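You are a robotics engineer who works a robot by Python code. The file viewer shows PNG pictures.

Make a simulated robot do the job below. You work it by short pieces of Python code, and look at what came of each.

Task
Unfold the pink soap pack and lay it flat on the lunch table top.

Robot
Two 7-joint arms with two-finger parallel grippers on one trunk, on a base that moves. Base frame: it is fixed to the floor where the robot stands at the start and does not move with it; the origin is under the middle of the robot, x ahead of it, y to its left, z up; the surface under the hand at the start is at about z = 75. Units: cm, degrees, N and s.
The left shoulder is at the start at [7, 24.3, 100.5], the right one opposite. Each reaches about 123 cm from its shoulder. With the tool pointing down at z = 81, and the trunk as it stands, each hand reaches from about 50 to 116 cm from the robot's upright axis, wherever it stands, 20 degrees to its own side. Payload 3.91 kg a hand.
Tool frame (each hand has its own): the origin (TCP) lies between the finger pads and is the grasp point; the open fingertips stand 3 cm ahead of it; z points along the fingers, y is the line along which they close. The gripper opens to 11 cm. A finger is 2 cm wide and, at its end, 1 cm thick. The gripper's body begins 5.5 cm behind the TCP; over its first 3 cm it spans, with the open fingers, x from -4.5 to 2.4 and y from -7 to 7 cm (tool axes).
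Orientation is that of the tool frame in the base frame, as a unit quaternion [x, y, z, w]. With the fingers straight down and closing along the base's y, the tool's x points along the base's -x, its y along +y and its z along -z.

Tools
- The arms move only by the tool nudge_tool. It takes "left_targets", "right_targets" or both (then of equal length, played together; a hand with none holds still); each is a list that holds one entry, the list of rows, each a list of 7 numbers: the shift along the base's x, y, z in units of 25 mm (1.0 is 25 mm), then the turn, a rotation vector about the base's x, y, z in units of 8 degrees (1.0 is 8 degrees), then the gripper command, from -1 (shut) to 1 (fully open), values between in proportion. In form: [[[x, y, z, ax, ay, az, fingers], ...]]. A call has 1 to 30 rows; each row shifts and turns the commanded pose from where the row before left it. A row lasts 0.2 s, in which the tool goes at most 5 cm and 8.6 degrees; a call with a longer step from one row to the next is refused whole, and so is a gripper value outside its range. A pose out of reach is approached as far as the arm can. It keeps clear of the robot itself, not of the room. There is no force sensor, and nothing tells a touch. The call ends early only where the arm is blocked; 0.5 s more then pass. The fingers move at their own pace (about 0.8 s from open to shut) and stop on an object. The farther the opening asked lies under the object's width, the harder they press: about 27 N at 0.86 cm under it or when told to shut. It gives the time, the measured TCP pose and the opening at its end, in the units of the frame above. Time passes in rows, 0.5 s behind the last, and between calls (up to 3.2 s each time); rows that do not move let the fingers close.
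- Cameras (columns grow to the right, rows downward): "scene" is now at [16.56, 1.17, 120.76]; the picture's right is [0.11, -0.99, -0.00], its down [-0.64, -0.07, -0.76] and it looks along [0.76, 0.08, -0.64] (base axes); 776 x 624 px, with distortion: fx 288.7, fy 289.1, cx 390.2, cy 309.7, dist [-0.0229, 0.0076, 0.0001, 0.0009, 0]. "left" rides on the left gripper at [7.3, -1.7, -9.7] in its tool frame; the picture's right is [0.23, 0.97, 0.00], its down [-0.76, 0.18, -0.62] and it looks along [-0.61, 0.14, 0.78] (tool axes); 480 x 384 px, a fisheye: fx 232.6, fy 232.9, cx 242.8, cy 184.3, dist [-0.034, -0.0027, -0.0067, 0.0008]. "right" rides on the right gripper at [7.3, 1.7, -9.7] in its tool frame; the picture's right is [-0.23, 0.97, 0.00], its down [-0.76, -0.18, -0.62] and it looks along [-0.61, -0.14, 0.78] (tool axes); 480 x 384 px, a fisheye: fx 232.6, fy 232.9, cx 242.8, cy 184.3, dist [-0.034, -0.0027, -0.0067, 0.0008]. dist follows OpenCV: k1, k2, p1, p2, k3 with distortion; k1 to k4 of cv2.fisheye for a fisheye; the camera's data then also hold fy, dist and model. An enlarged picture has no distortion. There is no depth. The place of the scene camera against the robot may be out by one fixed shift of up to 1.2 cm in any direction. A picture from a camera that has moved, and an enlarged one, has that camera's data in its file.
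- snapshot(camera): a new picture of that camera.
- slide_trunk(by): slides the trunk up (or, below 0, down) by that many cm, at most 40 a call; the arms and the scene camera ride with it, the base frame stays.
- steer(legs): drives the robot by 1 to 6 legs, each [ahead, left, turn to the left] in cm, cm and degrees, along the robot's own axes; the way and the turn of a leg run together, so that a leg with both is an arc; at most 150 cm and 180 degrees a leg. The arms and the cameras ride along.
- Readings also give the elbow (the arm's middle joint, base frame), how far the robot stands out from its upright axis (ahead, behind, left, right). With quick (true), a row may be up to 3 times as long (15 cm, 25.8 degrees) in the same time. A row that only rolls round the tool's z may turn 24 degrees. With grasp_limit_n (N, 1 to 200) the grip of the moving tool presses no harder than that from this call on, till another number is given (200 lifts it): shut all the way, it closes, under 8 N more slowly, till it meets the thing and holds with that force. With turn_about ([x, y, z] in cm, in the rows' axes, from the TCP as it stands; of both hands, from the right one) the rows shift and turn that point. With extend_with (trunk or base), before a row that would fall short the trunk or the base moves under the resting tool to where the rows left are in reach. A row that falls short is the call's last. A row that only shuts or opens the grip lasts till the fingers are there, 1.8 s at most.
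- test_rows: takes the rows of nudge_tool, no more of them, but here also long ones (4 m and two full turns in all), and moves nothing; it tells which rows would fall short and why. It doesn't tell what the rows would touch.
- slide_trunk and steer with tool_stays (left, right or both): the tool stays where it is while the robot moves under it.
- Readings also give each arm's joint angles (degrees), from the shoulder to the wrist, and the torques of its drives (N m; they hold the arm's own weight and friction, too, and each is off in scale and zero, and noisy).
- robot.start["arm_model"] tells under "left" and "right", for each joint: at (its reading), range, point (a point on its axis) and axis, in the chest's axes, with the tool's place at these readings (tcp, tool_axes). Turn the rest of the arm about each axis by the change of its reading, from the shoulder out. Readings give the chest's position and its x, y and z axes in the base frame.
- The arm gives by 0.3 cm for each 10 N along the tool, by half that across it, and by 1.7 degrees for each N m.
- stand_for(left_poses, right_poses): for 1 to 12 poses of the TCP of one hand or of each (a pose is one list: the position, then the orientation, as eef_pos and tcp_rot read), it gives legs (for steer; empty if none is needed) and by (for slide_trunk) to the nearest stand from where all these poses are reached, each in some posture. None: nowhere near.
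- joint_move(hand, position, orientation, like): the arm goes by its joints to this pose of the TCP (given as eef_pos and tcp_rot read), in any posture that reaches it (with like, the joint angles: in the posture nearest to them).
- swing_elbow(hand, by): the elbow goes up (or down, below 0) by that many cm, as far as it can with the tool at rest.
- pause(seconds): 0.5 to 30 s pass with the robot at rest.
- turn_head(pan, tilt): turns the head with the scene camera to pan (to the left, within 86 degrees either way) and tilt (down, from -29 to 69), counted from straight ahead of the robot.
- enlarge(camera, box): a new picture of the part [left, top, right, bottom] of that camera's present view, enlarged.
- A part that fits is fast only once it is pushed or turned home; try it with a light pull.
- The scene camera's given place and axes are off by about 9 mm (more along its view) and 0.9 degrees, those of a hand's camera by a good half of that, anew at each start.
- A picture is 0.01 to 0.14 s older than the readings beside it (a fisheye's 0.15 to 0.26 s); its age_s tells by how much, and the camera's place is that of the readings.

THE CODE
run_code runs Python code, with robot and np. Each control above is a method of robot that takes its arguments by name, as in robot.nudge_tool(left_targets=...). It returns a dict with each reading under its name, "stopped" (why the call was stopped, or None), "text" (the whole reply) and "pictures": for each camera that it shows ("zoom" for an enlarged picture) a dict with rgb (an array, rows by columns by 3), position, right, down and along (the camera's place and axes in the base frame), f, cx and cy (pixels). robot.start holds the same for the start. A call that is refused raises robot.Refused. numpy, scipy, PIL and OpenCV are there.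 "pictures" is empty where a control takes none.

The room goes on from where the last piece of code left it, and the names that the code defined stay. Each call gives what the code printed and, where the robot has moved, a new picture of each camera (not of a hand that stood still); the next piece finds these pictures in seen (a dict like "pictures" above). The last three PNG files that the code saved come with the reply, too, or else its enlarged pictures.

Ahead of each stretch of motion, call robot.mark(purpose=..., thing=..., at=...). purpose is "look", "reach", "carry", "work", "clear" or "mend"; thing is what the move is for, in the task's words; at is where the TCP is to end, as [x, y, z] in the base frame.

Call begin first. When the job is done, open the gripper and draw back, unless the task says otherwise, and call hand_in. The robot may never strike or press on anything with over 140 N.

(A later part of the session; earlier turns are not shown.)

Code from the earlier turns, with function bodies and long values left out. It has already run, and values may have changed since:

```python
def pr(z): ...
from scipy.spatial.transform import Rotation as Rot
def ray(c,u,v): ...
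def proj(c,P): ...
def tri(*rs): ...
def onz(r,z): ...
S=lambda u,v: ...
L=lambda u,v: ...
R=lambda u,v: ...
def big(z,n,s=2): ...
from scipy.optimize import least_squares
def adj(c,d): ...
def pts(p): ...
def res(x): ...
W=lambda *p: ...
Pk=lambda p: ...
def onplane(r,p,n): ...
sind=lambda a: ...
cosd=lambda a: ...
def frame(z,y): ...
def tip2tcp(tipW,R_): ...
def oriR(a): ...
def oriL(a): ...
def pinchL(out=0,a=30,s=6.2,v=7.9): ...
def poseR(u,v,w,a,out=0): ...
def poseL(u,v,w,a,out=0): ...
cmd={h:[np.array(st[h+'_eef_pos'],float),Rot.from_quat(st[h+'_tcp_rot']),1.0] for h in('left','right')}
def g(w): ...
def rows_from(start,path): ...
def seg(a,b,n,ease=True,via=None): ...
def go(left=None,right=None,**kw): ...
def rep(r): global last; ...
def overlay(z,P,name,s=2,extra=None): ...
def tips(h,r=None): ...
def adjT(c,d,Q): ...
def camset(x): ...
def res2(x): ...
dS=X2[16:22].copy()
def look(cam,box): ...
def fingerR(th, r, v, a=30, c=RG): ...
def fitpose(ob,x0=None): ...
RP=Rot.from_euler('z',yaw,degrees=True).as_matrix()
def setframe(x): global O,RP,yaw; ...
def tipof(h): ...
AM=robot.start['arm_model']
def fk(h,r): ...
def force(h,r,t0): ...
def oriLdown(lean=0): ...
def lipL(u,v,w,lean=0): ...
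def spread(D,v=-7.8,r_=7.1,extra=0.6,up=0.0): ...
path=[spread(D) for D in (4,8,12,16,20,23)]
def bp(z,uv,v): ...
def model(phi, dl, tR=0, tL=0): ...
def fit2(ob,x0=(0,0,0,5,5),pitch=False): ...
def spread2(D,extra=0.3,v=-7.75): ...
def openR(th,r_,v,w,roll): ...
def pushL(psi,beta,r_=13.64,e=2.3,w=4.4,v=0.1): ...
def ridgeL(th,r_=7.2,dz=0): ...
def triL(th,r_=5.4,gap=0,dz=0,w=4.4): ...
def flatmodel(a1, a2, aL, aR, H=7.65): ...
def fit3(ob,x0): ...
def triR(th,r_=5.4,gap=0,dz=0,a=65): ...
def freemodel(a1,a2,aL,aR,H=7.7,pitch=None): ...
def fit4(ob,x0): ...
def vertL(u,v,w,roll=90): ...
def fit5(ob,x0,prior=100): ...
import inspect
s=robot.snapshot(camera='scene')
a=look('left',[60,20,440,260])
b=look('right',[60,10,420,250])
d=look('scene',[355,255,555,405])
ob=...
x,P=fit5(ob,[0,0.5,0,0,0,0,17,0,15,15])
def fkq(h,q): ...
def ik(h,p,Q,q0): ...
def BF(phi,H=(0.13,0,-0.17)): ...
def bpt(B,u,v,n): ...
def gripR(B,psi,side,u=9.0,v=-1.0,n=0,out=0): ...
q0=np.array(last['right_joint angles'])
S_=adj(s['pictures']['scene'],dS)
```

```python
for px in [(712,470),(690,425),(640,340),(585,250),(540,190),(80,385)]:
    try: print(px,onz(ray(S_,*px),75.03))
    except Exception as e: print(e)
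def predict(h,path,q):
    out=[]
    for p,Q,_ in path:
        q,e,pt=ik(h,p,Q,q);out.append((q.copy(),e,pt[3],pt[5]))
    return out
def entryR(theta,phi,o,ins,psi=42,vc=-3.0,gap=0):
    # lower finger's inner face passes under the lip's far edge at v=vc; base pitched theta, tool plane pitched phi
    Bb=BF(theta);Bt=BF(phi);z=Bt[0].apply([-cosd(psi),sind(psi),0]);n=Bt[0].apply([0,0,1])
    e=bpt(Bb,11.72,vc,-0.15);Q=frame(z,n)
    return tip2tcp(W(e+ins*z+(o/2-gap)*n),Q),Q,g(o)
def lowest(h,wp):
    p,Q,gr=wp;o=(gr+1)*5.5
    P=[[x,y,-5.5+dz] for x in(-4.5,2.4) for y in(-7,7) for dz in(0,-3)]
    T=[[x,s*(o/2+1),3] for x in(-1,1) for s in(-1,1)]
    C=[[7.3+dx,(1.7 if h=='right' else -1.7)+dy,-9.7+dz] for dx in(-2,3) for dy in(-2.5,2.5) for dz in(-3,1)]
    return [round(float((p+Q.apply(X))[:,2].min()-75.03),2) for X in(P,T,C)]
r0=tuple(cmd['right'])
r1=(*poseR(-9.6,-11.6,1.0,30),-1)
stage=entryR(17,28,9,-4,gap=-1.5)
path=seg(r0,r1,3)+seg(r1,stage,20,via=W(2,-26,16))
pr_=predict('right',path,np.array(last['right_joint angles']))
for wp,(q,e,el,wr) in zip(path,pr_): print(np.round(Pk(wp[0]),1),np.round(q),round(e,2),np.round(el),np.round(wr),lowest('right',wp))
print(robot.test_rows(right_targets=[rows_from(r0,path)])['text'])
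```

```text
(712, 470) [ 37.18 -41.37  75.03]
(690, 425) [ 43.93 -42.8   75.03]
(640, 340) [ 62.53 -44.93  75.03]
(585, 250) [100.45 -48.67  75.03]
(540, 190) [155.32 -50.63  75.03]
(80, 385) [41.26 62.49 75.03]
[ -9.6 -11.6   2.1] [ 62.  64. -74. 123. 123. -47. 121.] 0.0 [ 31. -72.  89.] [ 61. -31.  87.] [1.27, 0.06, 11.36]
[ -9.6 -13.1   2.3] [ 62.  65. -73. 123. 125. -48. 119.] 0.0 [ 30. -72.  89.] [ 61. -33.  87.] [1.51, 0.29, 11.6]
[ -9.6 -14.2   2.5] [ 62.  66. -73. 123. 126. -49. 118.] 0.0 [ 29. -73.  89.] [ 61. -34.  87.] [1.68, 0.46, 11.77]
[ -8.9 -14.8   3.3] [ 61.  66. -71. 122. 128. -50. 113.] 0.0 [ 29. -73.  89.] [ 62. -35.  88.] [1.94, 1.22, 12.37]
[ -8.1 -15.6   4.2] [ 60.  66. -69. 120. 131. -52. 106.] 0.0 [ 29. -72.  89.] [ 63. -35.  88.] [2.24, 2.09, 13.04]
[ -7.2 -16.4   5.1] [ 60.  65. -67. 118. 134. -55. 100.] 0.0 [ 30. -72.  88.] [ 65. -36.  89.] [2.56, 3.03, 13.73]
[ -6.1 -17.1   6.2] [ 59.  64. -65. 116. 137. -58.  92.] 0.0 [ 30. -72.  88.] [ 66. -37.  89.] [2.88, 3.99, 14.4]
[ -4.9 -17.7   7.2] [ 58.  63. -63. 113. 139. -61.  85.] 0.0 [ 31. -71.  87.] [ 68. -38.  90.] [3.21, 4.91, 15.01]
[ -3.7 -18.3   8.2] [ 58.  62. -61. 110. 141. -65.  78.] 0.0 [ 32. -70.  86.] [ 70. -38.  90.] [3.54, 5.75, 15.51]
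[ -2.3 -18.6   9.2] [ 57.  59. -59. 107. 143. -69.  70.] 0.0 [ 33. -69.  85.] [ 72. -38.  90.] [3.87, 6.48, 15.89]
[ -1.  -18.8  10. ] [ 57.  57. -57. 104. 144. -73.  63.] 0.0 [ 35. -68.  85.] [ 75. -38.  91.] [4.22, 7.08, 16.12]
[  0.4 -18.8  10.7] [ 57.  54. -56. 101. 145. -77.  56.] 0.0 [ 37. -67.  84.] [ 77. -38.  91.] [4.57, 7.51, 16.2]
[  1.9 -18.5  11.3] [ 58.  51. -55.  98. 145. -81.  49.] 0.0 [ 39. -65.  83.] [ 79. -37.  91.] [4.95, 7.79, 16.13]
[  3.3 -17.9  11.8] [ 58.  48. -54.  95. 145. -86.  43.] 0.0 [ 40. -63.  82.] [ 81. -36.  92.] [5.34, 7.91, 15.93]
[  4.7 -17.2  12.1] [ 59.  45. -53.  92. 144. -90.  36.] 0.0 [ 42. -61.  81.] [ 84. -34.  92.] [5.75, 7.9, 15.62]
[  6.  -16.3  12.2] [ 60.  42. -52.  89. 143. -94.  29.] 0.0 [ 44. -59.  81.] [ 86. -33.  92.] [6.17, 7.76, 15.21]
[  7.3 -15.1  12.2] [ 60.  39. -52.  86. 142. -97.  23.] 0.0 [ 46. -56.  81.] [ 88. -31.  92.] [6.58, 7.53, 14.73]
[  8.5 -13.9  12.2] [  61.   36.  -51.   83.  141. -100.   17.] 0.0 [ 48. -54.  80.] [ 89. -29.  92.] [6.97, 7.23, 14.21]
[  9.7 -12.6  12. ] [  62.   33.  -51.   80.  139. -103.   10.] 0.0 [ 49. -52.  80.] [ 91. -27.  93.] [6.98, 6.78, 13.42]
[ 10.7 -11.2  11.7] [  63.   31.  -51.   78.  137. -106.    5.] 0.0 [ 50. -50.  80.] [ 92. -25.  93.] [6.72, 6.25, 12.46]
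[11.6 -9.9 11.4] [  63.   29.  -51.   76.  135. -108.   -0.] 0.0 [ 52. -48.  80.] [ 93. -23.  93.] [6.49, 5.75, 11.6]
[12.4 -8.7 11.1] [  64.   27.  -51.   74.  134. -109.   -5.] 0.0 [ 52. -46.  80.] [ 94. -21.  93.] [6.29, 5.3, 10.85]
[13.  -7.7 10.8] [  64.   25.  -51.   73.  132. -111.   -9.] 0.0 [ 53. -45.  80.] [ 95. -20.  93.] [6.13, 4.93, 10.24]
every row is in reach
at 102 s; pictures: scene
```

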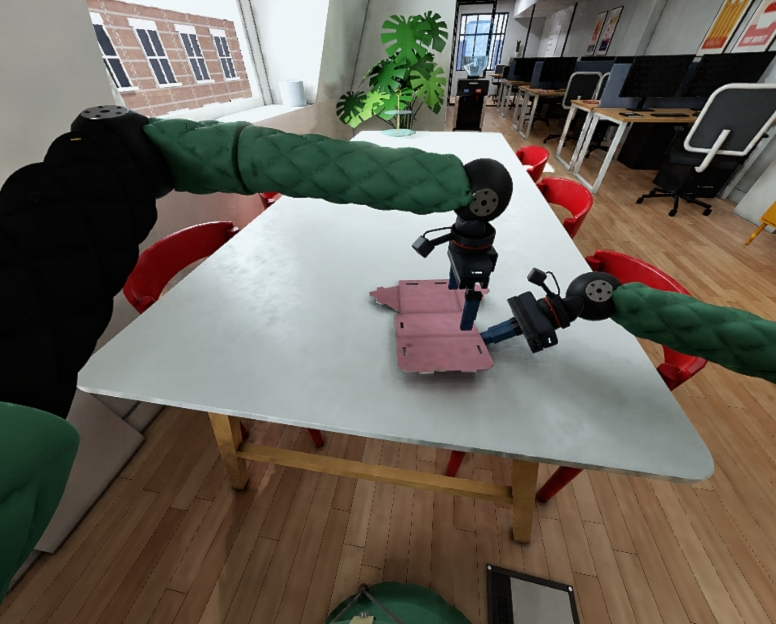

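```python
def ikel(h,p,Q,q0,zel):
    rg=np.array(AM[h]['range'],float);q0=np.clip(q0,rg[:,0]+1.1,rg[:,1]-1.1)
    def r(q):
        t,R_,pt=fkq(h,q);return np.r_[t-p,np.degrees((R_*Q.inv()).as_rotvec())*0.5,(pt[3,2]-zel)*0.1]
    f=least_squares(r,q0,bounds=(rg[:,0]+1,rg[:,1]-1));return f.x,np.linalg.norm(f.fun[:6]),fkq(h,f.x)[2]
r1=(*poseR(-9.6,-11.6,1.2,30),-1)
r2=(*poseR(-7.5,-17.5,8.0,30),g(9))
stage=entryR(17,28,9,-4.5,psi=45,gap=-1.5)
print(Pk(stage[0]),lowest('right',stage))
qa,_,_=ik('right',r2[0],r2[1],np.array(last['right_joint angles']))
for zel in (90,93,96):
    qb,e,pt=ikel('right',stage[0],stage[1],np.array([76,32,-80,78,146,-95,-22]),zel);print(zel,np.round(qb),e,np.round(pt[3]))
qb,e,pt=ikel('right',stage[0],stage[1],np.array([76,32,-80,78,146,-95,-22]),93)
for t in np.linspace(0,1,11):
    p,Q,pt=fkq('right',qa+(qb-qa)*t)
    print(round(t,1),np.round(Pk(p+Q.apply([0,-5,3])),1),np.round(Pk(p+Q.apply([0,5,3])),1),'cam',np.round(Pk(p+Q.apply([7.3,1.7,-9.7]))),'el',np.round(pt[3]),lowest('right',(p,Q,g(9))))
# the later poses from that posture
q=qb
for nm,wp in [('entry',entryR(17,26,9,3,psi=45,gap=0.4)),('shut',entryR(32,32,0.3,3.5,psi=45)),('up',(*gripR(BF(22,(0.13,0,12)),45,1),-1)),('up2',(*gripR(BF(15,(0.13,0,10)),45,1),-1))]:
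    q,e,pt=ik('right',wp[0],wp[1],q);print(nm,np.round(q),round(e,2),np.round(pt[3]),lowest('right',wp))
```

```text
[13.12 -8.3  10.86] [6.04, 5.01, 9.95]
90 [ 77.  32. -75.  73. 148. -99. -20.] 8.439284965329186e-14 [ 54. -50.  90.]
93 [ 81.  33. -83.  73. 152. -97. -23.] 6.323982618257508e-11 [ 54. -51.  93.]
96 [ 85.  33. -90.  73. 157. -96. -27.] 1.9957242610174872e-14 [ 54. -51.  96.]
0.0 [-12.5 -17.5   8. ] [ -2.5 -17.5   8. ] cam [ -6. -25.  21.] el [ 27. -74.  92.] [8.68, 7.46, 18.77]
0.1 [-10.1 -17.7   6.8] [ -0.3 -16.1   8.3] cam [ -4. -24.  20.] el [ 31. -72.  92.] [7.12, 6.17, 18.04]
0.2 [ -7.5 -17.7   5.7] [  1.5 -14.7   8.7] cam [ -3. -24.  20.] el [ 34. -71.  91.] [5.78, 5.03, 17.27]
0.3 [ -4.8 -17.5   4.7] [  3.1 -13.2   9.3] cam [ -1. -24.  19.] el [ 37. -69.  91.] [4.71, 4.07, 16.45]
0.4 [ -2.  -16.8   4. ] [  4.3 -11.8   9.9] cam [  0. -23.  19.] el [ 40. -67.  90.] [3.95, 3.34, 15.61]
0.5 [  0.9 -15.9   3.5] [  5.3 -10.4  10.6] cam [  2. -23.  18.] el [ 42. -64.  90.] [3.57, 2.88, 14.77]
0.6 [  3.7 -14.6   3.2] [ 6.1 -9.3 11.4] cam [  4. -23.  17.] el [ 45. -62.  91.] [3.6, 2.72, 13.94]
0.7 [  6.5 -12.9   3.2] [ 6.8 -8.3 12.1] cam [  6. -23.  16.] el [ 47. -59.  91.] [4.08, 2.89, 13.17]
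0.8 [  9.1 -10.9   3.6] [ 7.5 -7.5 12.9] cam [  8. -22.  15.] el [ 50. -56.  92.] [5.03, 3.43, 12.49]
0.9 [11.5 -8.6  4.3] [ 8.2 -6.8 13.6] cam [ 11. -22.  14.] el [ 52. -54.  92.] [5.49, 4.08, 11.26]
1.0 [13.6 -6.2  5.5] [ 8.9 -6.2 14.3] cam [ 14. -20.  13.] el [ 54. -51.  93.] [6.04, 5.01, 9.95]
entry [ 78.  32. -84.  80. 152. -91. -22.] 0.0 [ 54. -50.  91.] [1.76, 0.91, 5.87]
shut [ 78.  32. -84.  81. 148. -89. -25.] 0.0 [ 53. -50.  91.] [1.34, 3.64, 4.84]
up [ 83.  32. -82.  79. 158. -94. -14.] 0.0 [ 54. -50.  94.] [10.78, 14.46, 15.28]
up2 [ 80.  31. -83.  76. 161. -95. -12.] 0.0 [ 55. -49.  92.] [6.98, 11.48, 12.11]
at 102 s; pictures: none, as the robot has not moved
```

```python
r1=(*poseR(-9.6,-11.6,1.2,30),-1)
path=seg(r0,r1,3)+seg(r1,stage,18,via=W(1,-27,18))
for zel in (98,102):
    q,e,pt=ikel('right',r0[0],r0[1],np.array(last['right_joint angles']),zel);print('start',np.round(q),e)
    pr_=predict('right',path,q)
    for wp,(q,e,el,wr) in list(zip(path,pr_))[2::2]:
        o=(wp[2]+1)*2.75+0.5
        print(np.round(Pk(wp[0]+wp[1].apply([0,-o,3])),1),np.round(q),round(e,2),np.round(el),lowest('right',wp))
```

```text
start [  87.   63. -103.  124.  136.  -37.  111.] 2.6042219191507775e-13
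[-10.1 -11.6   1.2] [  87.   67. -102.  123.  138.  -41.  108.] 0.0 [ 31. -73.  98.] [1.88, 0.66, 11.97]
[ -8.9 -13.3   3.3] [ 85.  67. -98. 120. 144. -46.  95.] 0.0 [ 31. -73.  98.] [2.75, 2.73, 13.64]
[ -7.3 -15.2   5.8] [ 82.  67. -92. 115. 150. -52.  79.] 0.0 [ 31. -73.  97.] [3.75, 5.1, 15.41]
[ -5.1 -16.8   7.9] [ 80.  64. -87. 109. 155. -61.  63.] 0.0 [ 33. -72.  96.] [4.71, 7.17, 16.72]
[ -2.4 -17.5   9.2] [ 78.  60. -83. 103. 157. -69.  46.] 0.0 [ 36. -70.  94.] [5.6, 8.51, 17.24]
[  0.8 -17.    9.5] [ 76.  54. -79.  96. 158. -78.  31.] 0.0 [ 40. -66.  93.] [6.43, 8.94, 16.89]
[  4.4 -15.2   8.9] [ 75.  48. -76.  89. 156. -86.  16.] 0.0 [ 45. -62.  91.] [7.19, 8.58, 15.83]
[  8.  -12.3   7.8] [ 75.  42. -74.  83. 153. -93.   2.] 0.0 [ 48. -58.  90.] [7.62, 7.64, 14.25]
[11.2 -9.   6.5] [ 75.  36. -73.  77. 149. -97.  -9.] 0.0 [ 51. -53.  89.] [6.73, 6.19, 11.81]
[13.6 -6.2  5.5] [  75.   31.  -72.   73.  146. -100.  -18.] 0.0 [ 53. -50.  89.] [6.04, 5.01, 9.95]
start [  97.   62. -115.  124.  144.  -34.  104.] 3.464671542876315e-14
[-10.1 -11.6   1.2] [  97.   66. -114.  123.  145.  -38.  102.] 0.0 [ 32. -72. 102.] [1.88, 0.66, 11.97]
[ -8.9 -13.3   3.3] [  95.   66. -109.  120.  149.  -43.   90.] 0.0 [ 32. -73. 101.] [2.75, 2.73, 13.64]
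[ -7.3 -15.2   5.8] [  92.   66. -104.  115.  155.  -51.   75.] 0.0 [ 32. -73. 100.] [3.75, 5.1, 15.41]
[ -5.1 -16.8   7.9] [ 88.  64. -98. 109. 159. -59.  58.] 0.0 [ 34. -72.  99.] [4.71, 7.17, 16.72]
[ -2.4 -17.5   9.2] [ 86.  60. -93. 103. 162. -68.  42.] 0.0 [ 37. -70.  98.] [5.6, 8.51, 17.24]
[  0.8 -17.    9.5] [ 83.  55. -89.  96. 163. -77.  26.] 0.0 [ 41. -67.  96.] [6.43, 8.94, 16.89]
[  4.4 -15.2   8.9] [ 82.  49. -86.  89. 161. -84.  12.] 0.0 [ 45. -63.  95.] [7.19, 8.58, 15.83]
[  8.  -12.3   7.8] [ 81.  42. -83.  83. 158. -91.  -2.] 0.0 [ 49. -58.  94.] [7.62, 7.64, 14.25]
[11.2 -9.   6.5] [ 80.  37. -82.  77. 154. -95. -13.] 0.0 [ 52. -54.  93.] [6.73, 6.19, 11.81]
[13.6 -6.2  5.5] [ 80.  32. -81.  73. 151. -98. -22.] 0.0 [ 54. -50.  92.] [6.04, 5.01, 9.95]
at 102 s; pictures: none, as the robot has not moved
```

```python
robot.mark(purpose='reach',thing='pink soap pack',at=[float(x) for x in stage[0]])
r=robot.swing_elbow(hand='right',by=11);rep(r)
path=seg(r0,r1,3)+seg(r1,stage,18,via=W(1,-27,18))
r=go(right=path[:13])
```

```text
stopped None t 104.3
left tcp [60.87 -6.97 85.68] err [-0.05  0.28  0.32] rot [ 0.09 -0.08  0.05] tip(pack) [-6.56 -3.89  7.32] w 11.0 
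   elbow [57.24, 43.02, 111.14] q [102.1, 24.0, -97.5, 116.0, 98.3, -82.9, 7.8] tq [46.03, 0.32, 23.32, 3.3, -0.06, 0.23, 0.68]
right tcp [ 58.66 -13.9   77.44] err [-0.01  0.02  0.16] rot [-0.22  0.05 -0.13] tip(pack) [-9.57 -7.93  0.57] w 0.01 
   elbow [34.23, -70.98, 100.16] q [91.9, 63.7, -108.3, 125.0, 137.8, -35.4, 109.3] tq [28.86, -1.4, 21.47, -1.04, 0.97, -0.15, 0.05]
Traceback (most recent call last):
  File "code70", line 4, in <module>
    r=go(right=path[:13])
  File "code8", line 7, in go
    r=robot.nudge_tool(**a,**kw)
Refused: row 10 steps farther than a row can; nothing moved
at 104 s; pictures: scene
```

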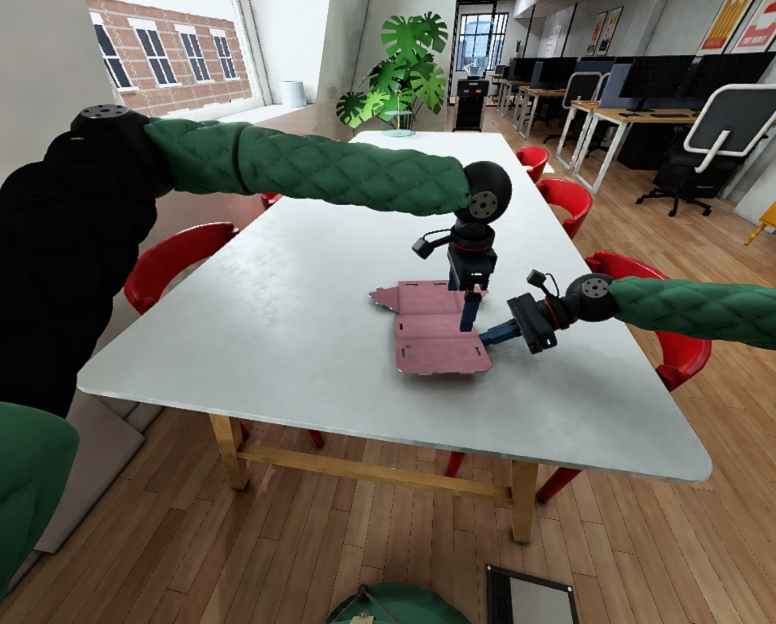

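```python
path=seg(r0,r1,3)+seg(r1,stage,21,via=W(1,-27,18))
rw=np.array(rows_from(r0,path));print(np.linalg.norm(rw[:,3:6],axis=1).max()*8)
r=go(right=path[:15])
print(predict('right',path[15:],np.array(last['right_joint angles']))[-1])
```

```text
7.839613264840105
stopped None t 107.8
left tcp [60.88 -7.01 85.68] err [-0.04  0.24  0.32] rot [ 0.09 -0.08 -0.03] tip(pack) [-6.55 -3.93  7.32] w 11.0 
   elbow [57.24, 43.02, 111.14] q [102.2, 24.0, -97.5, 116.1, 98.3, -82.9, 8.0] tq [45.17, 0.36, 23.54, 4.77, 0.04, 0.44, 0.59]
right tcp [ 72.52 -20.35  88.56] err [ 0.06 -0.18  0.26] rot [ 0.21  0.14 -0.12] tip(pack) [  2.35 -15.84  12.51] w 5.27 
   elbow [40.17, -65.72, 88.48] q [67.5, 52.9, -66.0, 96.4, 152.2, -81.2, 33.9] tq [38.29, 9.78, 22.7, 0.88, 1.69, -0.3, 0.1]
(array([  69.07,   29.54,  -62.09,   73.61,  139.66, -103.43,  -13.95]), np.float64(0.00019603125607310827), array([ 53.02, -48.32,  84.78]), array([ 94.27, -21.03,  92.53]))
at 108 s; pictures: scene, right
```

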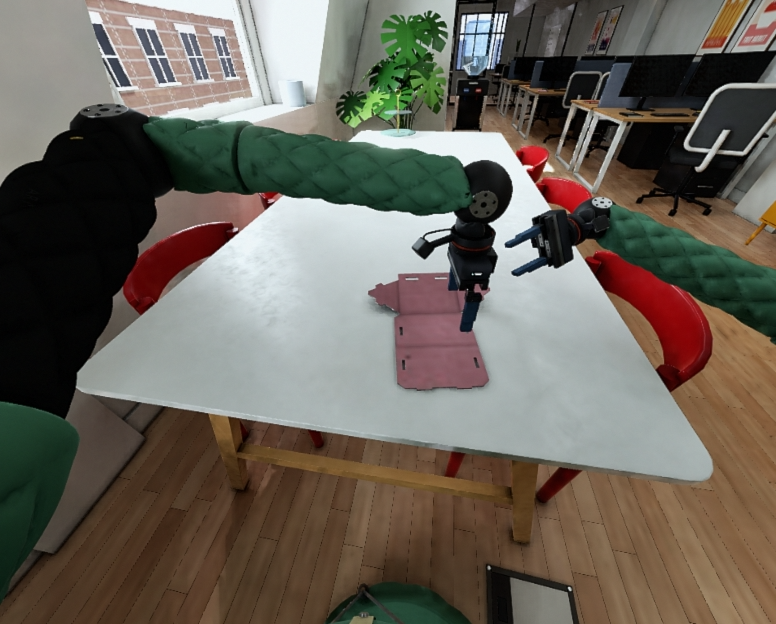

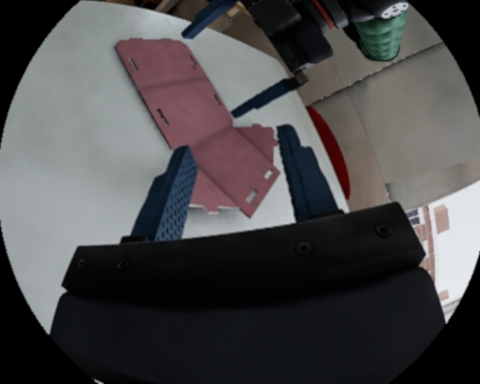

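```python
a=look('left',[60,20,440,260]);b=look('right',[90,20,310,240]);d=look('scene',[355,255,555,405])
big(a,'a',2);big(b,'b',2);big(d,'d',1.4)
import copy
keep=last
for dz in (0,10,20):
    last=dict(keep);last['chest position']=list(np.array(keep['chest position'])+[0,0,dz])
    wp=entryR(17,26,9,3,psi=45,gap=0.4);o=[]
    for zel in (82,86,90,94,98):
        q,e,pt=ikel('right',wp[0],wp[1],np.array([76,32,-80,78,146,-95,-22]),zel);o.append((zel,round(q[4]),round(pt[3,1])))
    print(dz,o)
last=keep
```

```text
0 [(82, 139, -48), (86, 145, -49), (90, 151, -50), (94, 156, -50), (98, 162, -50)]
10 [(82, 125, -44), (86, 132, -46), (90, 138, -48), (94, 145, -49), (98, 151, -49)]
20 [(82, 107, -36), (86, 114, -39), (90, 123, -43), (94, 131, -45), (98, 138, -46)]
at 108 s; pictures: a.png, b.png, d.png
```

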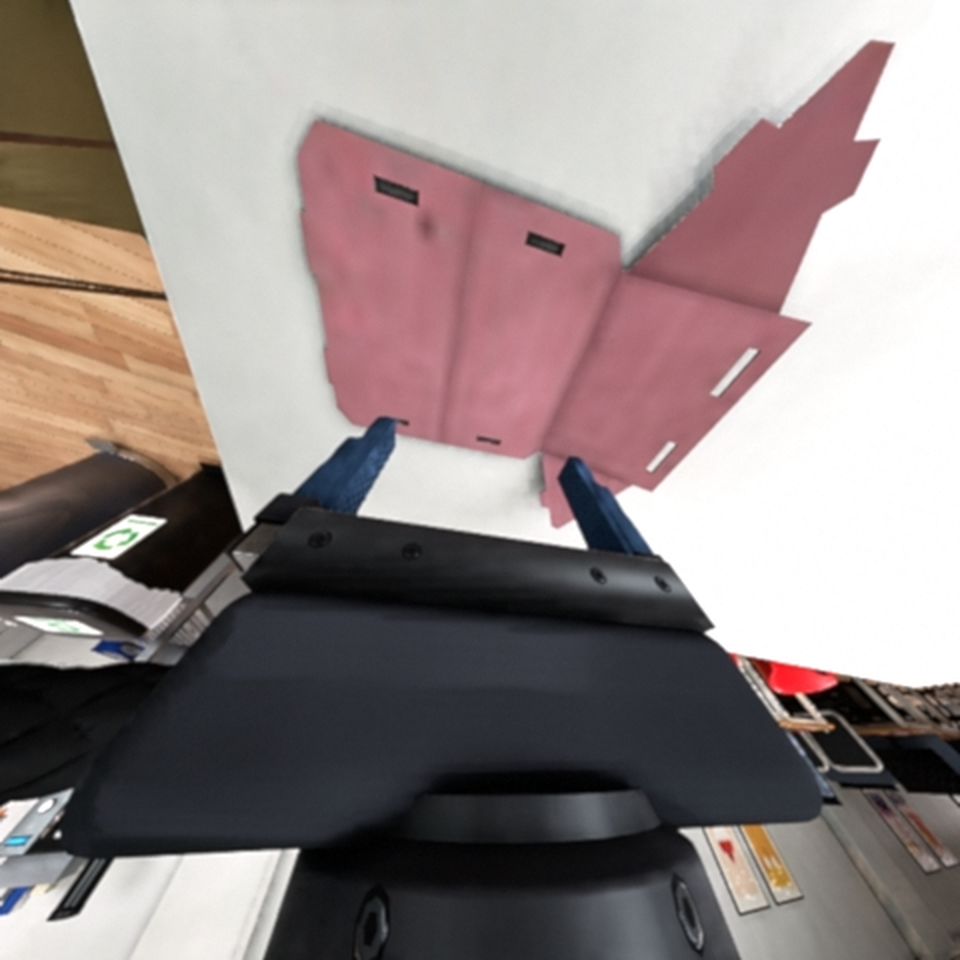

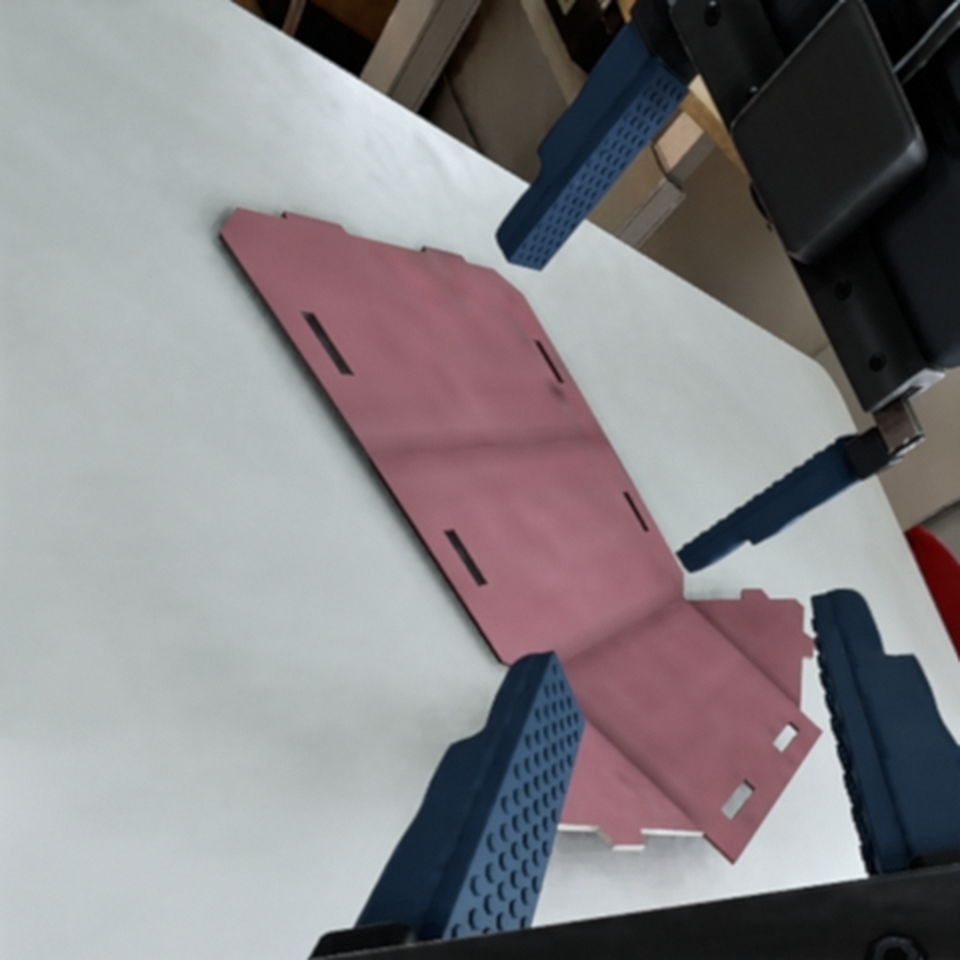

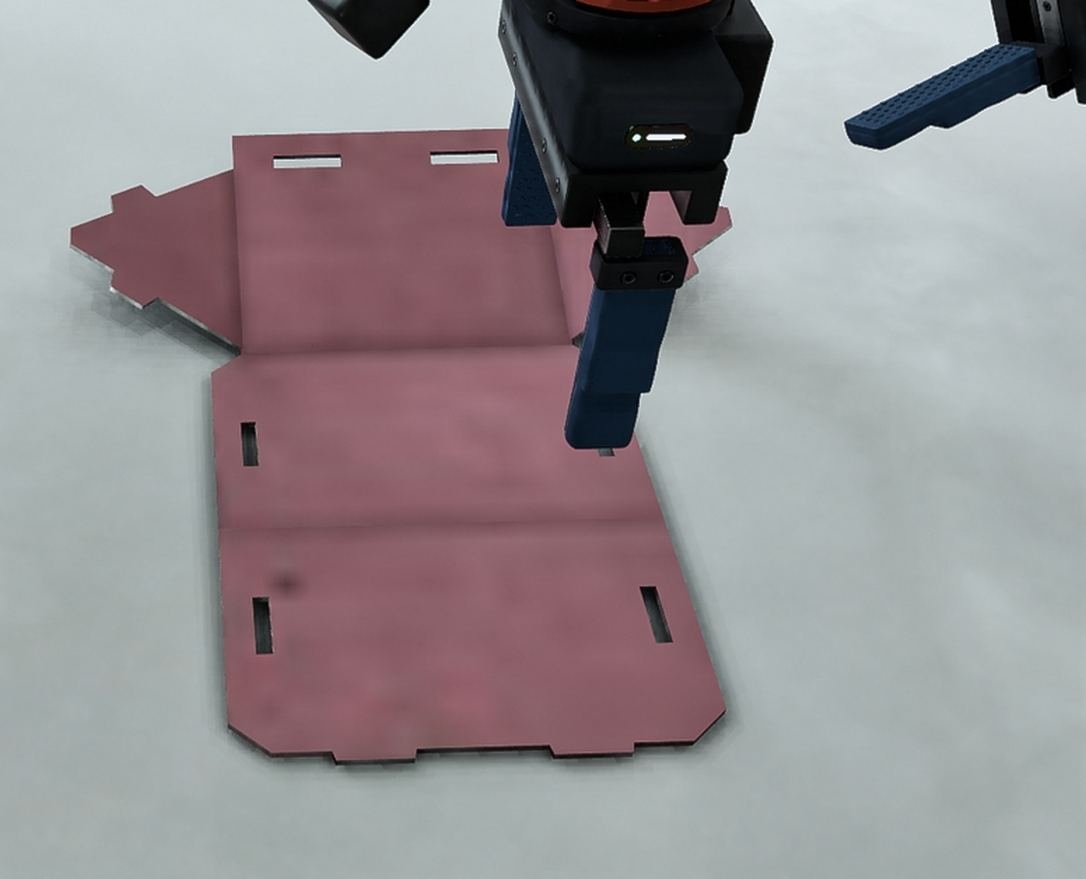

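```python
ob=[(a,2,'bTL',316,120),(a,2,'bBL',297,155),(a,2,'cTL',619,236),(a,2,'apL',882,42),(a,2,'FL',811,323),(a,2,'FR',651,491),(a,2,'apR',559,526),(a,2,'cTR',528,458),
(b,2,'bTR',220,232),(b,2,'bBR',237,208),(b,2,'cTR',504,660),(b,2,'FR',733,860),(b,2,'FL',821,732),(b,2,'apL',802,603),(b,2,'bTL',524,292),(b,2,'bBL',493,268),
(d,1.4,'FL',233,136),(d,1.4,'cTL',212,372),(d,1.4,'apL',70,235),(d,1.4,'bTL',228,724),(d,1.4,'bBL',271,753),(d,1.4,'bBR',694,741),(d,1.4,'bTR',725,711),(d,1.4,'apR',731,216)]
x,P=fit5(ob,[0,0,0,0,-17,0,17,0,15,15])
for k,p in P.items(): print(k,np.round(p,2))
setframe([x[0],x[1],0,0,0,(Rot.from_rotvec(np.radians(x[3:6])).as_euler('ZYX',degrees=True))[0]])
stage=entryR(17,28,9,-4.5,psi=45,gap=-1.5)
robot.mark(purpose='reach',thing='pink soap pack',at=[float(v) for v in stage[0]])
r=robot.slide_trunk(by=12,tool_stays='both');rep(r)
p2=seg(tuple(cmd['right']),stage,9,via=path[19][0])
print(np.linalg.norm(np.array(rows_from(cmd['right'],p2))[:,3:6],axis=1).max()*8)
for wp,(q,e,el,wr) in zip(p2,predict('right',p2,np.array(last['right_joint angles']))): print(np.round(q),np.round(el),lowest('right',wp))
```

```text
res [-3.  4. -1.  4. -1.  0.  2. -7.  2. -1. -0.  0. -4.  3. -4.  1.  5. -0.  4.  1. -2. -0. -1.  5.  2.  2. -2.  4.  3.  3.  6.  3.  1.  3.  1.  2. -2.  5.  0. -1. -1. -0.
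  5.  4.  5.  3.  6.  0.]
pos [ 0.    0.11 -0.14] rot [  0.9  -18.07   0.44] foot,ridge,L,R [20.31 -4.5  12.21 20.02]
FL [11.07  7.22  3.6 ]
cBL [0.1  7.16 0.01]
cTL [-1.16  8.48  0.08]
ridgeL [-9.83  8.39  0.42]
bTL [-18.43   8.31   0.08]
bBL [-19.56   6.97   0.01]
apL [ 4.21 14.56  3.2 ]
FR [11.21 -6.88  3.4 ]
cBR [ 0.24 -6.94 -0.19]
cTR [-1.   -8.28 -0.16]
ridgeR [-9.66 -8.37  0.18]
bTR [-18.26  -8.45  -0.16]
bBR [-19.42  -7.13  -0.19]
apR [  4.18 -14.04   3.75]
frame [66.93 -2.23 75.36] 6.970593608899042
stopped None t 110.2
left tcp [60.88 -7.06 85.58] err [-0.04  0.19  0.22] rot [ 0.01 -0.16  0.05] tip(pack) [-6.58 -4.06  7.22] w 11.0 
   elbow [58.2, 41.9, 116.02] q [95.2, 22.9, -103.7, 115.7, 88.6, -77.3, 9.5] tq [45.78, 0.54, 22.69, 6.35, -0.01, 0.26, 0.39]
right tcp [ 72.49 -20.34  88.52] err [ 0.03 -0.17  0.22] rot [ 0.17  0.38 -0.08] tip(pack) [  2.23 -15.95  12.47] w 5.27 
   elbow [39.24, -64.39, 95.62] q [60.8, 51.7, -68.6, 93.3, 148.6, -80.5, 25.6] tq [38.19, 12.79, 22.63, 2.1, 1.62, -0.34, 0.09]
7.5287555969964925
[ 61.  49. -69.  90. 148. -83.  22.] [ 41. -63.  95.] [6.53, 8.71, 16.39]
[ 61.  46. -68.  88. 147. -85.  18.] [ 43. -61.  94.] [6.56, 8.38, 15.85]
[ 61.  43. -67.  85. 146. -88.  12.] [ 44. -59.  94.] [6.66, 7.98, 15.19]
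[ 62.  40. -67.  82. 144. -91.   6.] [ 46. -57.  93.] [6.84, 7.52, 14.47]
[ 62.  37. -66.  79. 142. -94.  -1.] [ 48. -55.  93.] [6.98, 7.01, 13.65]
[ 63.  34. -66.  76. 140. -97.  -7.] [ 49. -52.  92.] [6.6, 6.36, 12.45]
[ 63.  32. -66.  73. 139. -99. -14.] [ 51. -50.  92.] [6.33, 5.78, 11.39]
[  64.   30.  -66.   71.  137. -101.  -19.] [ 51. -49.  92.] [6.14, 5.32, 10.54]
[  64.   29.  -66.   70.  136. -102.  -23.] [ 52. -47.  92.] [6.04, 5.01, 9.95]
at 110 s; pictures: scene
```

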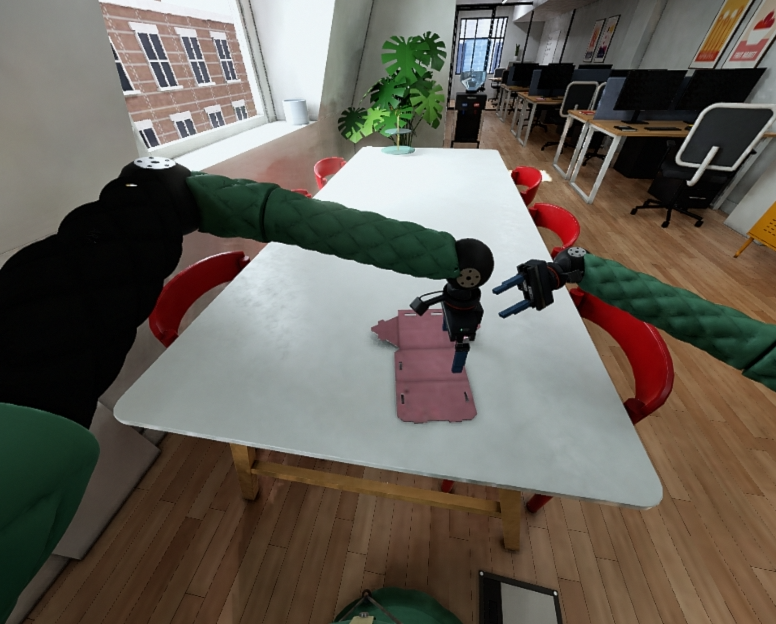

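```python
def pressL(B,u,v,n,ex=0):
    Ry=B[0]*Rot.from_rotvec([0,-np.radians(ex),0])
    Q=frame(Ry.apply([0,0,-1]),Ry.apply([1,0,0]));return (tip2tcp(W(bpt(B,u,v,n)),Q),Q,-1)
B0=BF(32)
l1=pressL(B0,5.1,12.3,6.0)
pl=seg(tuple(cmd['left']),l1,9)
print(robot.test_rows(left_targets=[rows_from(cmd['left'],pl)],right_targets=[rows_from(cmd['right'],p2)])['text'])
print(predict('left',pl,np.array(last['left_joint angles']))[-1])
r=go(left=pl,right=p2)
```

```text
every row is in reach
(array([  99.38,   39.68, -114.44,  129.34,   51.12,  -77.18,   15.3 ]), np.float64(0.0001671774914838845), array([ 50.62,  55.73, 118.14]), array([ 55.01,   8.7 , 101.57]))
stopped None t 113.1
left tcp [65.13 10.41 85.75] err [0.12 0.48 0.29] rot [-0.29  0.25 -0.13] tip(pack) [ 1.33 12.75  7.84] w 0.02 
   elbow [50.32, 56.55, 119.03] q [100.4, 39.9, -114.7, 130.4, 51.3, -77.3, 15.8] tq [38.56, -1.3, 20.3, 6.86, -0.42, 0.08, 0.68]
right tcp [81.01 -9.1  86.55] err [ 0.05 -0.22  0.33] rot [ 0.23 -0.03  0.06] tip(pack) [11.27 -6.41 10.2 ] w 8.99 
   elbow [51.7, -48.17, 92.32] q [63.4, 29.5, -64.1, 72.1, 135.0, -102.2, -21.7] tq [47.91, 4.55, 20.12, 4.08, 1.55, -0.43, 0.07]
at 113 s; pictures: scene, right, left
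```

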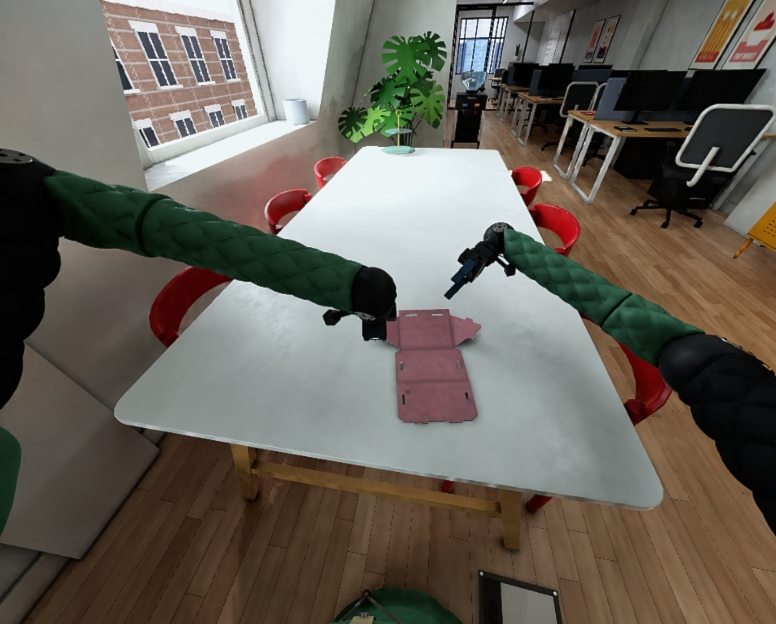

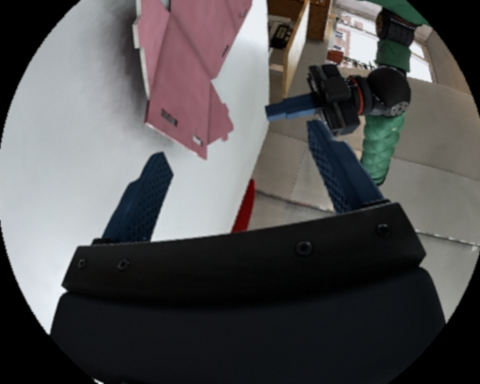

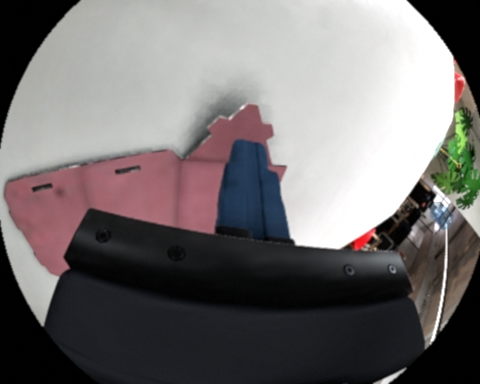

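```python
e1=entryR(18,26,9,-2.2,psi=45,gap=0.8);e2=entryR(18,26,9,3.5,psi=45,gap=0.6)
pe=seg(tuple(cmd['right']),e1,5)+seg(e1,e2,6)
for wp in pe: print(lowest('right',wp),np.round(Pk(wp[0]+wp[1].apply([0,-4.5,3])),2))
print(predict('right',pe,np.array(last['right_joint angles']))[-1])
robot.mark(purpose='reach',thing='pink soap pack',at=[float(v) for v in e2[0]])
r=go(right=pe)
b=look('right',[90,0,330,240]);d=look('scene',[350,255,530,435]);big(b,'b',2);big(d,'d',1.3)
```

```text
[5.61, 4.6, 9.55] [13.3  -5.93  5.49]
[4.97, 4.01, 8.96] [13.21 -5.57  4.89]
[4.27, 3.35, 8.31] [13.1  -5.17  4.23]
[3.64, 2.76, 7.72] [13.01 -4.8   3.64]
[3.21, 2.35, 7.32] [12.95 -4.56  3.23]
[3.01, 2.16, 7.13] [12.5  -4.07  3.04]
[2.73, 1.88, 6.85] [11.85 -3.36  2.76]
[2.41, 1.56, 6.53] [11.09 -2.54  2.44]
[2.09, 1.24, 6.2] [10.34 -1.72  2.11]
[1.81, 0.96, 5.92] [ 9.68 -1.01  1.84]
[1.62, 0.77, 5.73] [ 9.24 -0.53  1.64]
(array([ 59.47,  27.75, -65.84,  75.44, 133.9 , -97.24, -20.25]), np.float64(5.381620882308477e-05), array([ 50.47, -46.37,  88.66]), array([ 89.96, -15.61,  87.87]))
stopped None t 115.7
left tcp [65.13 10.41 85.74] err [0.12 0.48 0.28] rot [-0.29  0.25 -0.13] tip(pack) [ 1.33 12.75  7.83] w 0.02 
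   elbow [50.24, 56.06, 118.83] q [100.5, 39.9, -114.7, 130.4, 51.5, -77.3, 15.8] tq [39.52, -2.21, 21.03, 6.57, -0.73, 0.31, 0.73]
right tcp [76.4  -3.77 82.28] err [ 0.05 -0.03  0.3 ] rot [ 0.12 -0.07 -0.12] tip(pack) [ 7.32 -0.55  5.99] w 8.99 
   elbow [50.17, -47.18, 88.96] q [59.5, 28.7, -65.5, 77.6, 134.1, -96.5, -19.4] tq [45.57, 3.76, 20.11, 4.29, 1.5, -0.48, 0.05]
at 116 s; pictures: scene, right, b.png, d.png
```

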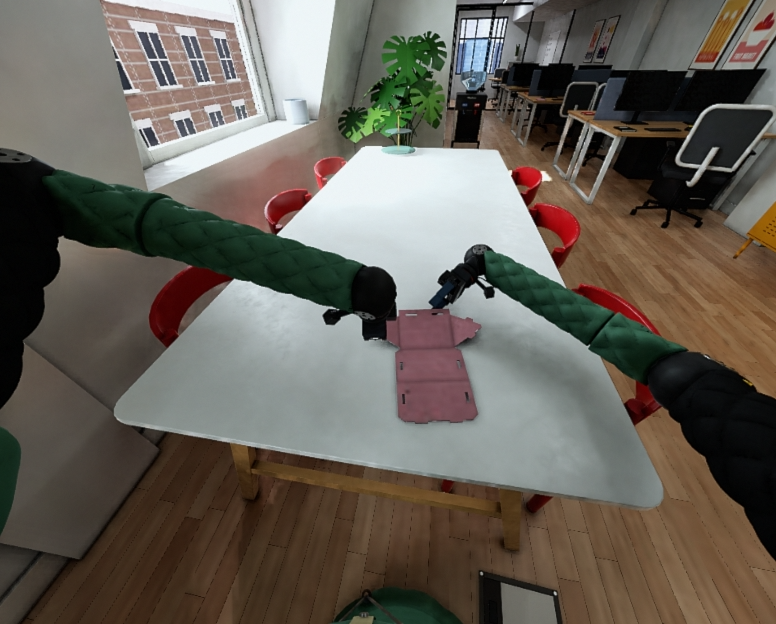

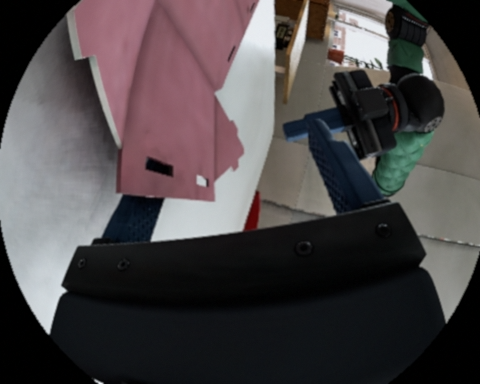

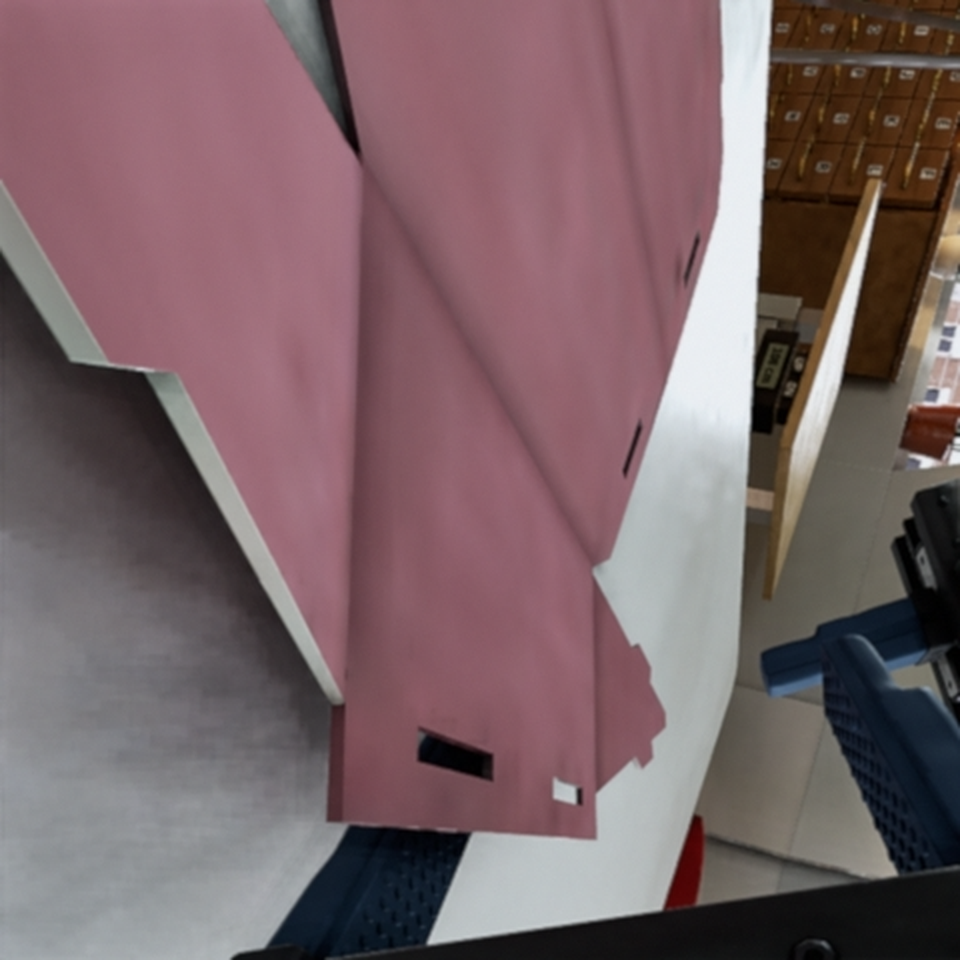

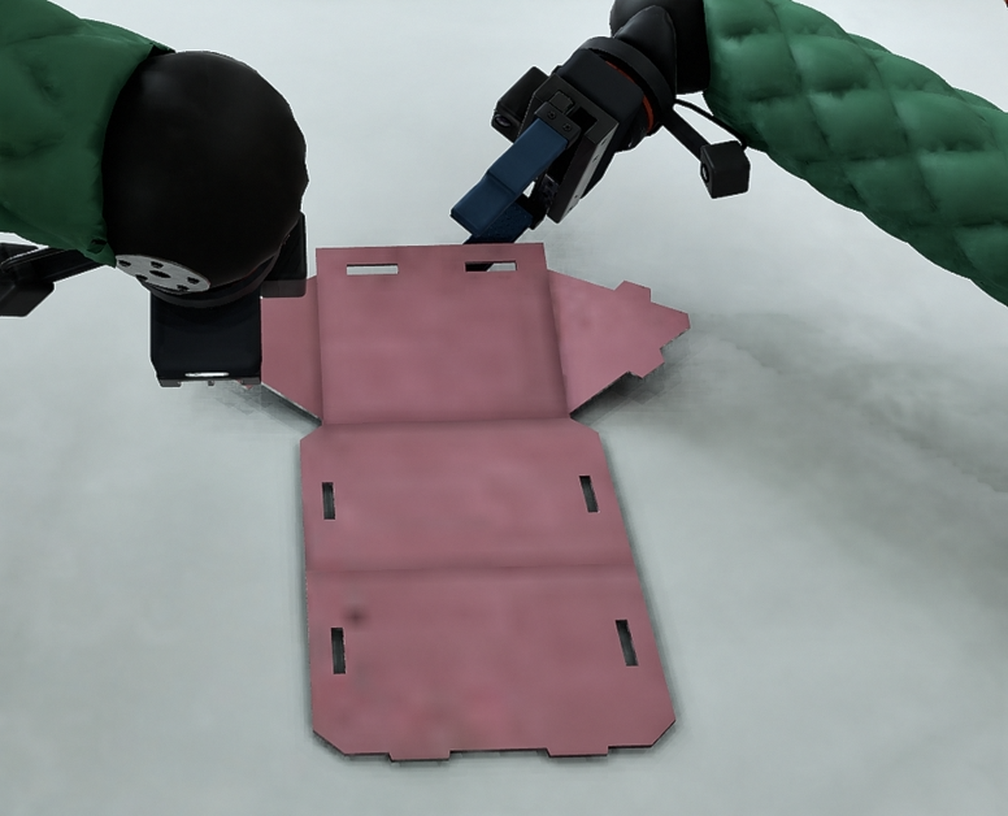

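```python
pc=[]
for t in np.linspace(0,1,10)[1:]:
    th=18+14*(t**0.8);ph=26+6*t;o=9*(1-t)+0.3*t
    wp=entryR(th,ph,o,3.5,psi=45,gap=0.6*(1-t));pc.append((wp[0],wp[1],g(9*(1-t))))
c1=(pc[-1][0],pc[-1][1],-1);c2=(c1[0]+[0,0,1.2],c1[1],-1)
pc+=[c1]*2+seg(c1,c2,3)
for wp in pc: print(lowest('right',wp),end=' ')
robot.mark(purpose='work',thing='pink soap pack',at=[float(v) for v in c2[0]])
r=go(right=pc)
a=look('left',[0,60,340,320]);b=look('right',[90,0,330,240]);d=look('scene',[350,255,530,435]);big(a,'a',2);big(b,'b',2);big(d,'d',1.3)
```

```text
[1.74, 1.28, 5.79] [1.75, 1.67, 5.73] [1.72, 2.02, 5.64] [1.68, 2.34, 5.53] [1.62, 2.65, 5.4] [1.56, 2.95, 5.27] [1.49, 3.23, 5.13] [1.42, 3.5, 4.98] [1.34, 3.77, 4.84] [1.34, 3.77, 4.84] [1.34, 3.77, 4.84] [1.69, 4.12, 5.19] [2.18, 4.61, 5.68] [2.54, 4.97, 6.04] stopped None t 119.0
left tcp [65.13 10.41 85.74] err [0.12 0.48 0.28] rot [-0.29  0.25 -0.13] tip(pack) [ 1.33 12.75  7.83] w 0.02 
   elbow [50.27, 56.53, 118.81] q [100.5, 39.9, -114.6, 130.4, 51.5, -77.3, 15.7] tq [39.4, -0.89, 21.01, 7.44, -0.51, 0.35, 0.56]
right tcp [76.91 -3.79 82.6 ] err [ 0.08 -0.11  0.26] rot [-0.1   0.01  0.  ] tip(pack) [ 7.92 -0.64  6.11] w 0.27 
   elbow [50.32, -47.75, 89.54] q [60.4, 29.1, -65.5, 78.8, 130.9, -94.7, -22.9] tq [45.91, 4.06, 21.46, 4.25, 1.76, -0.44, 0.15]
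at 119 s; pictures: scene, right, a.png, b.png, d.png
```

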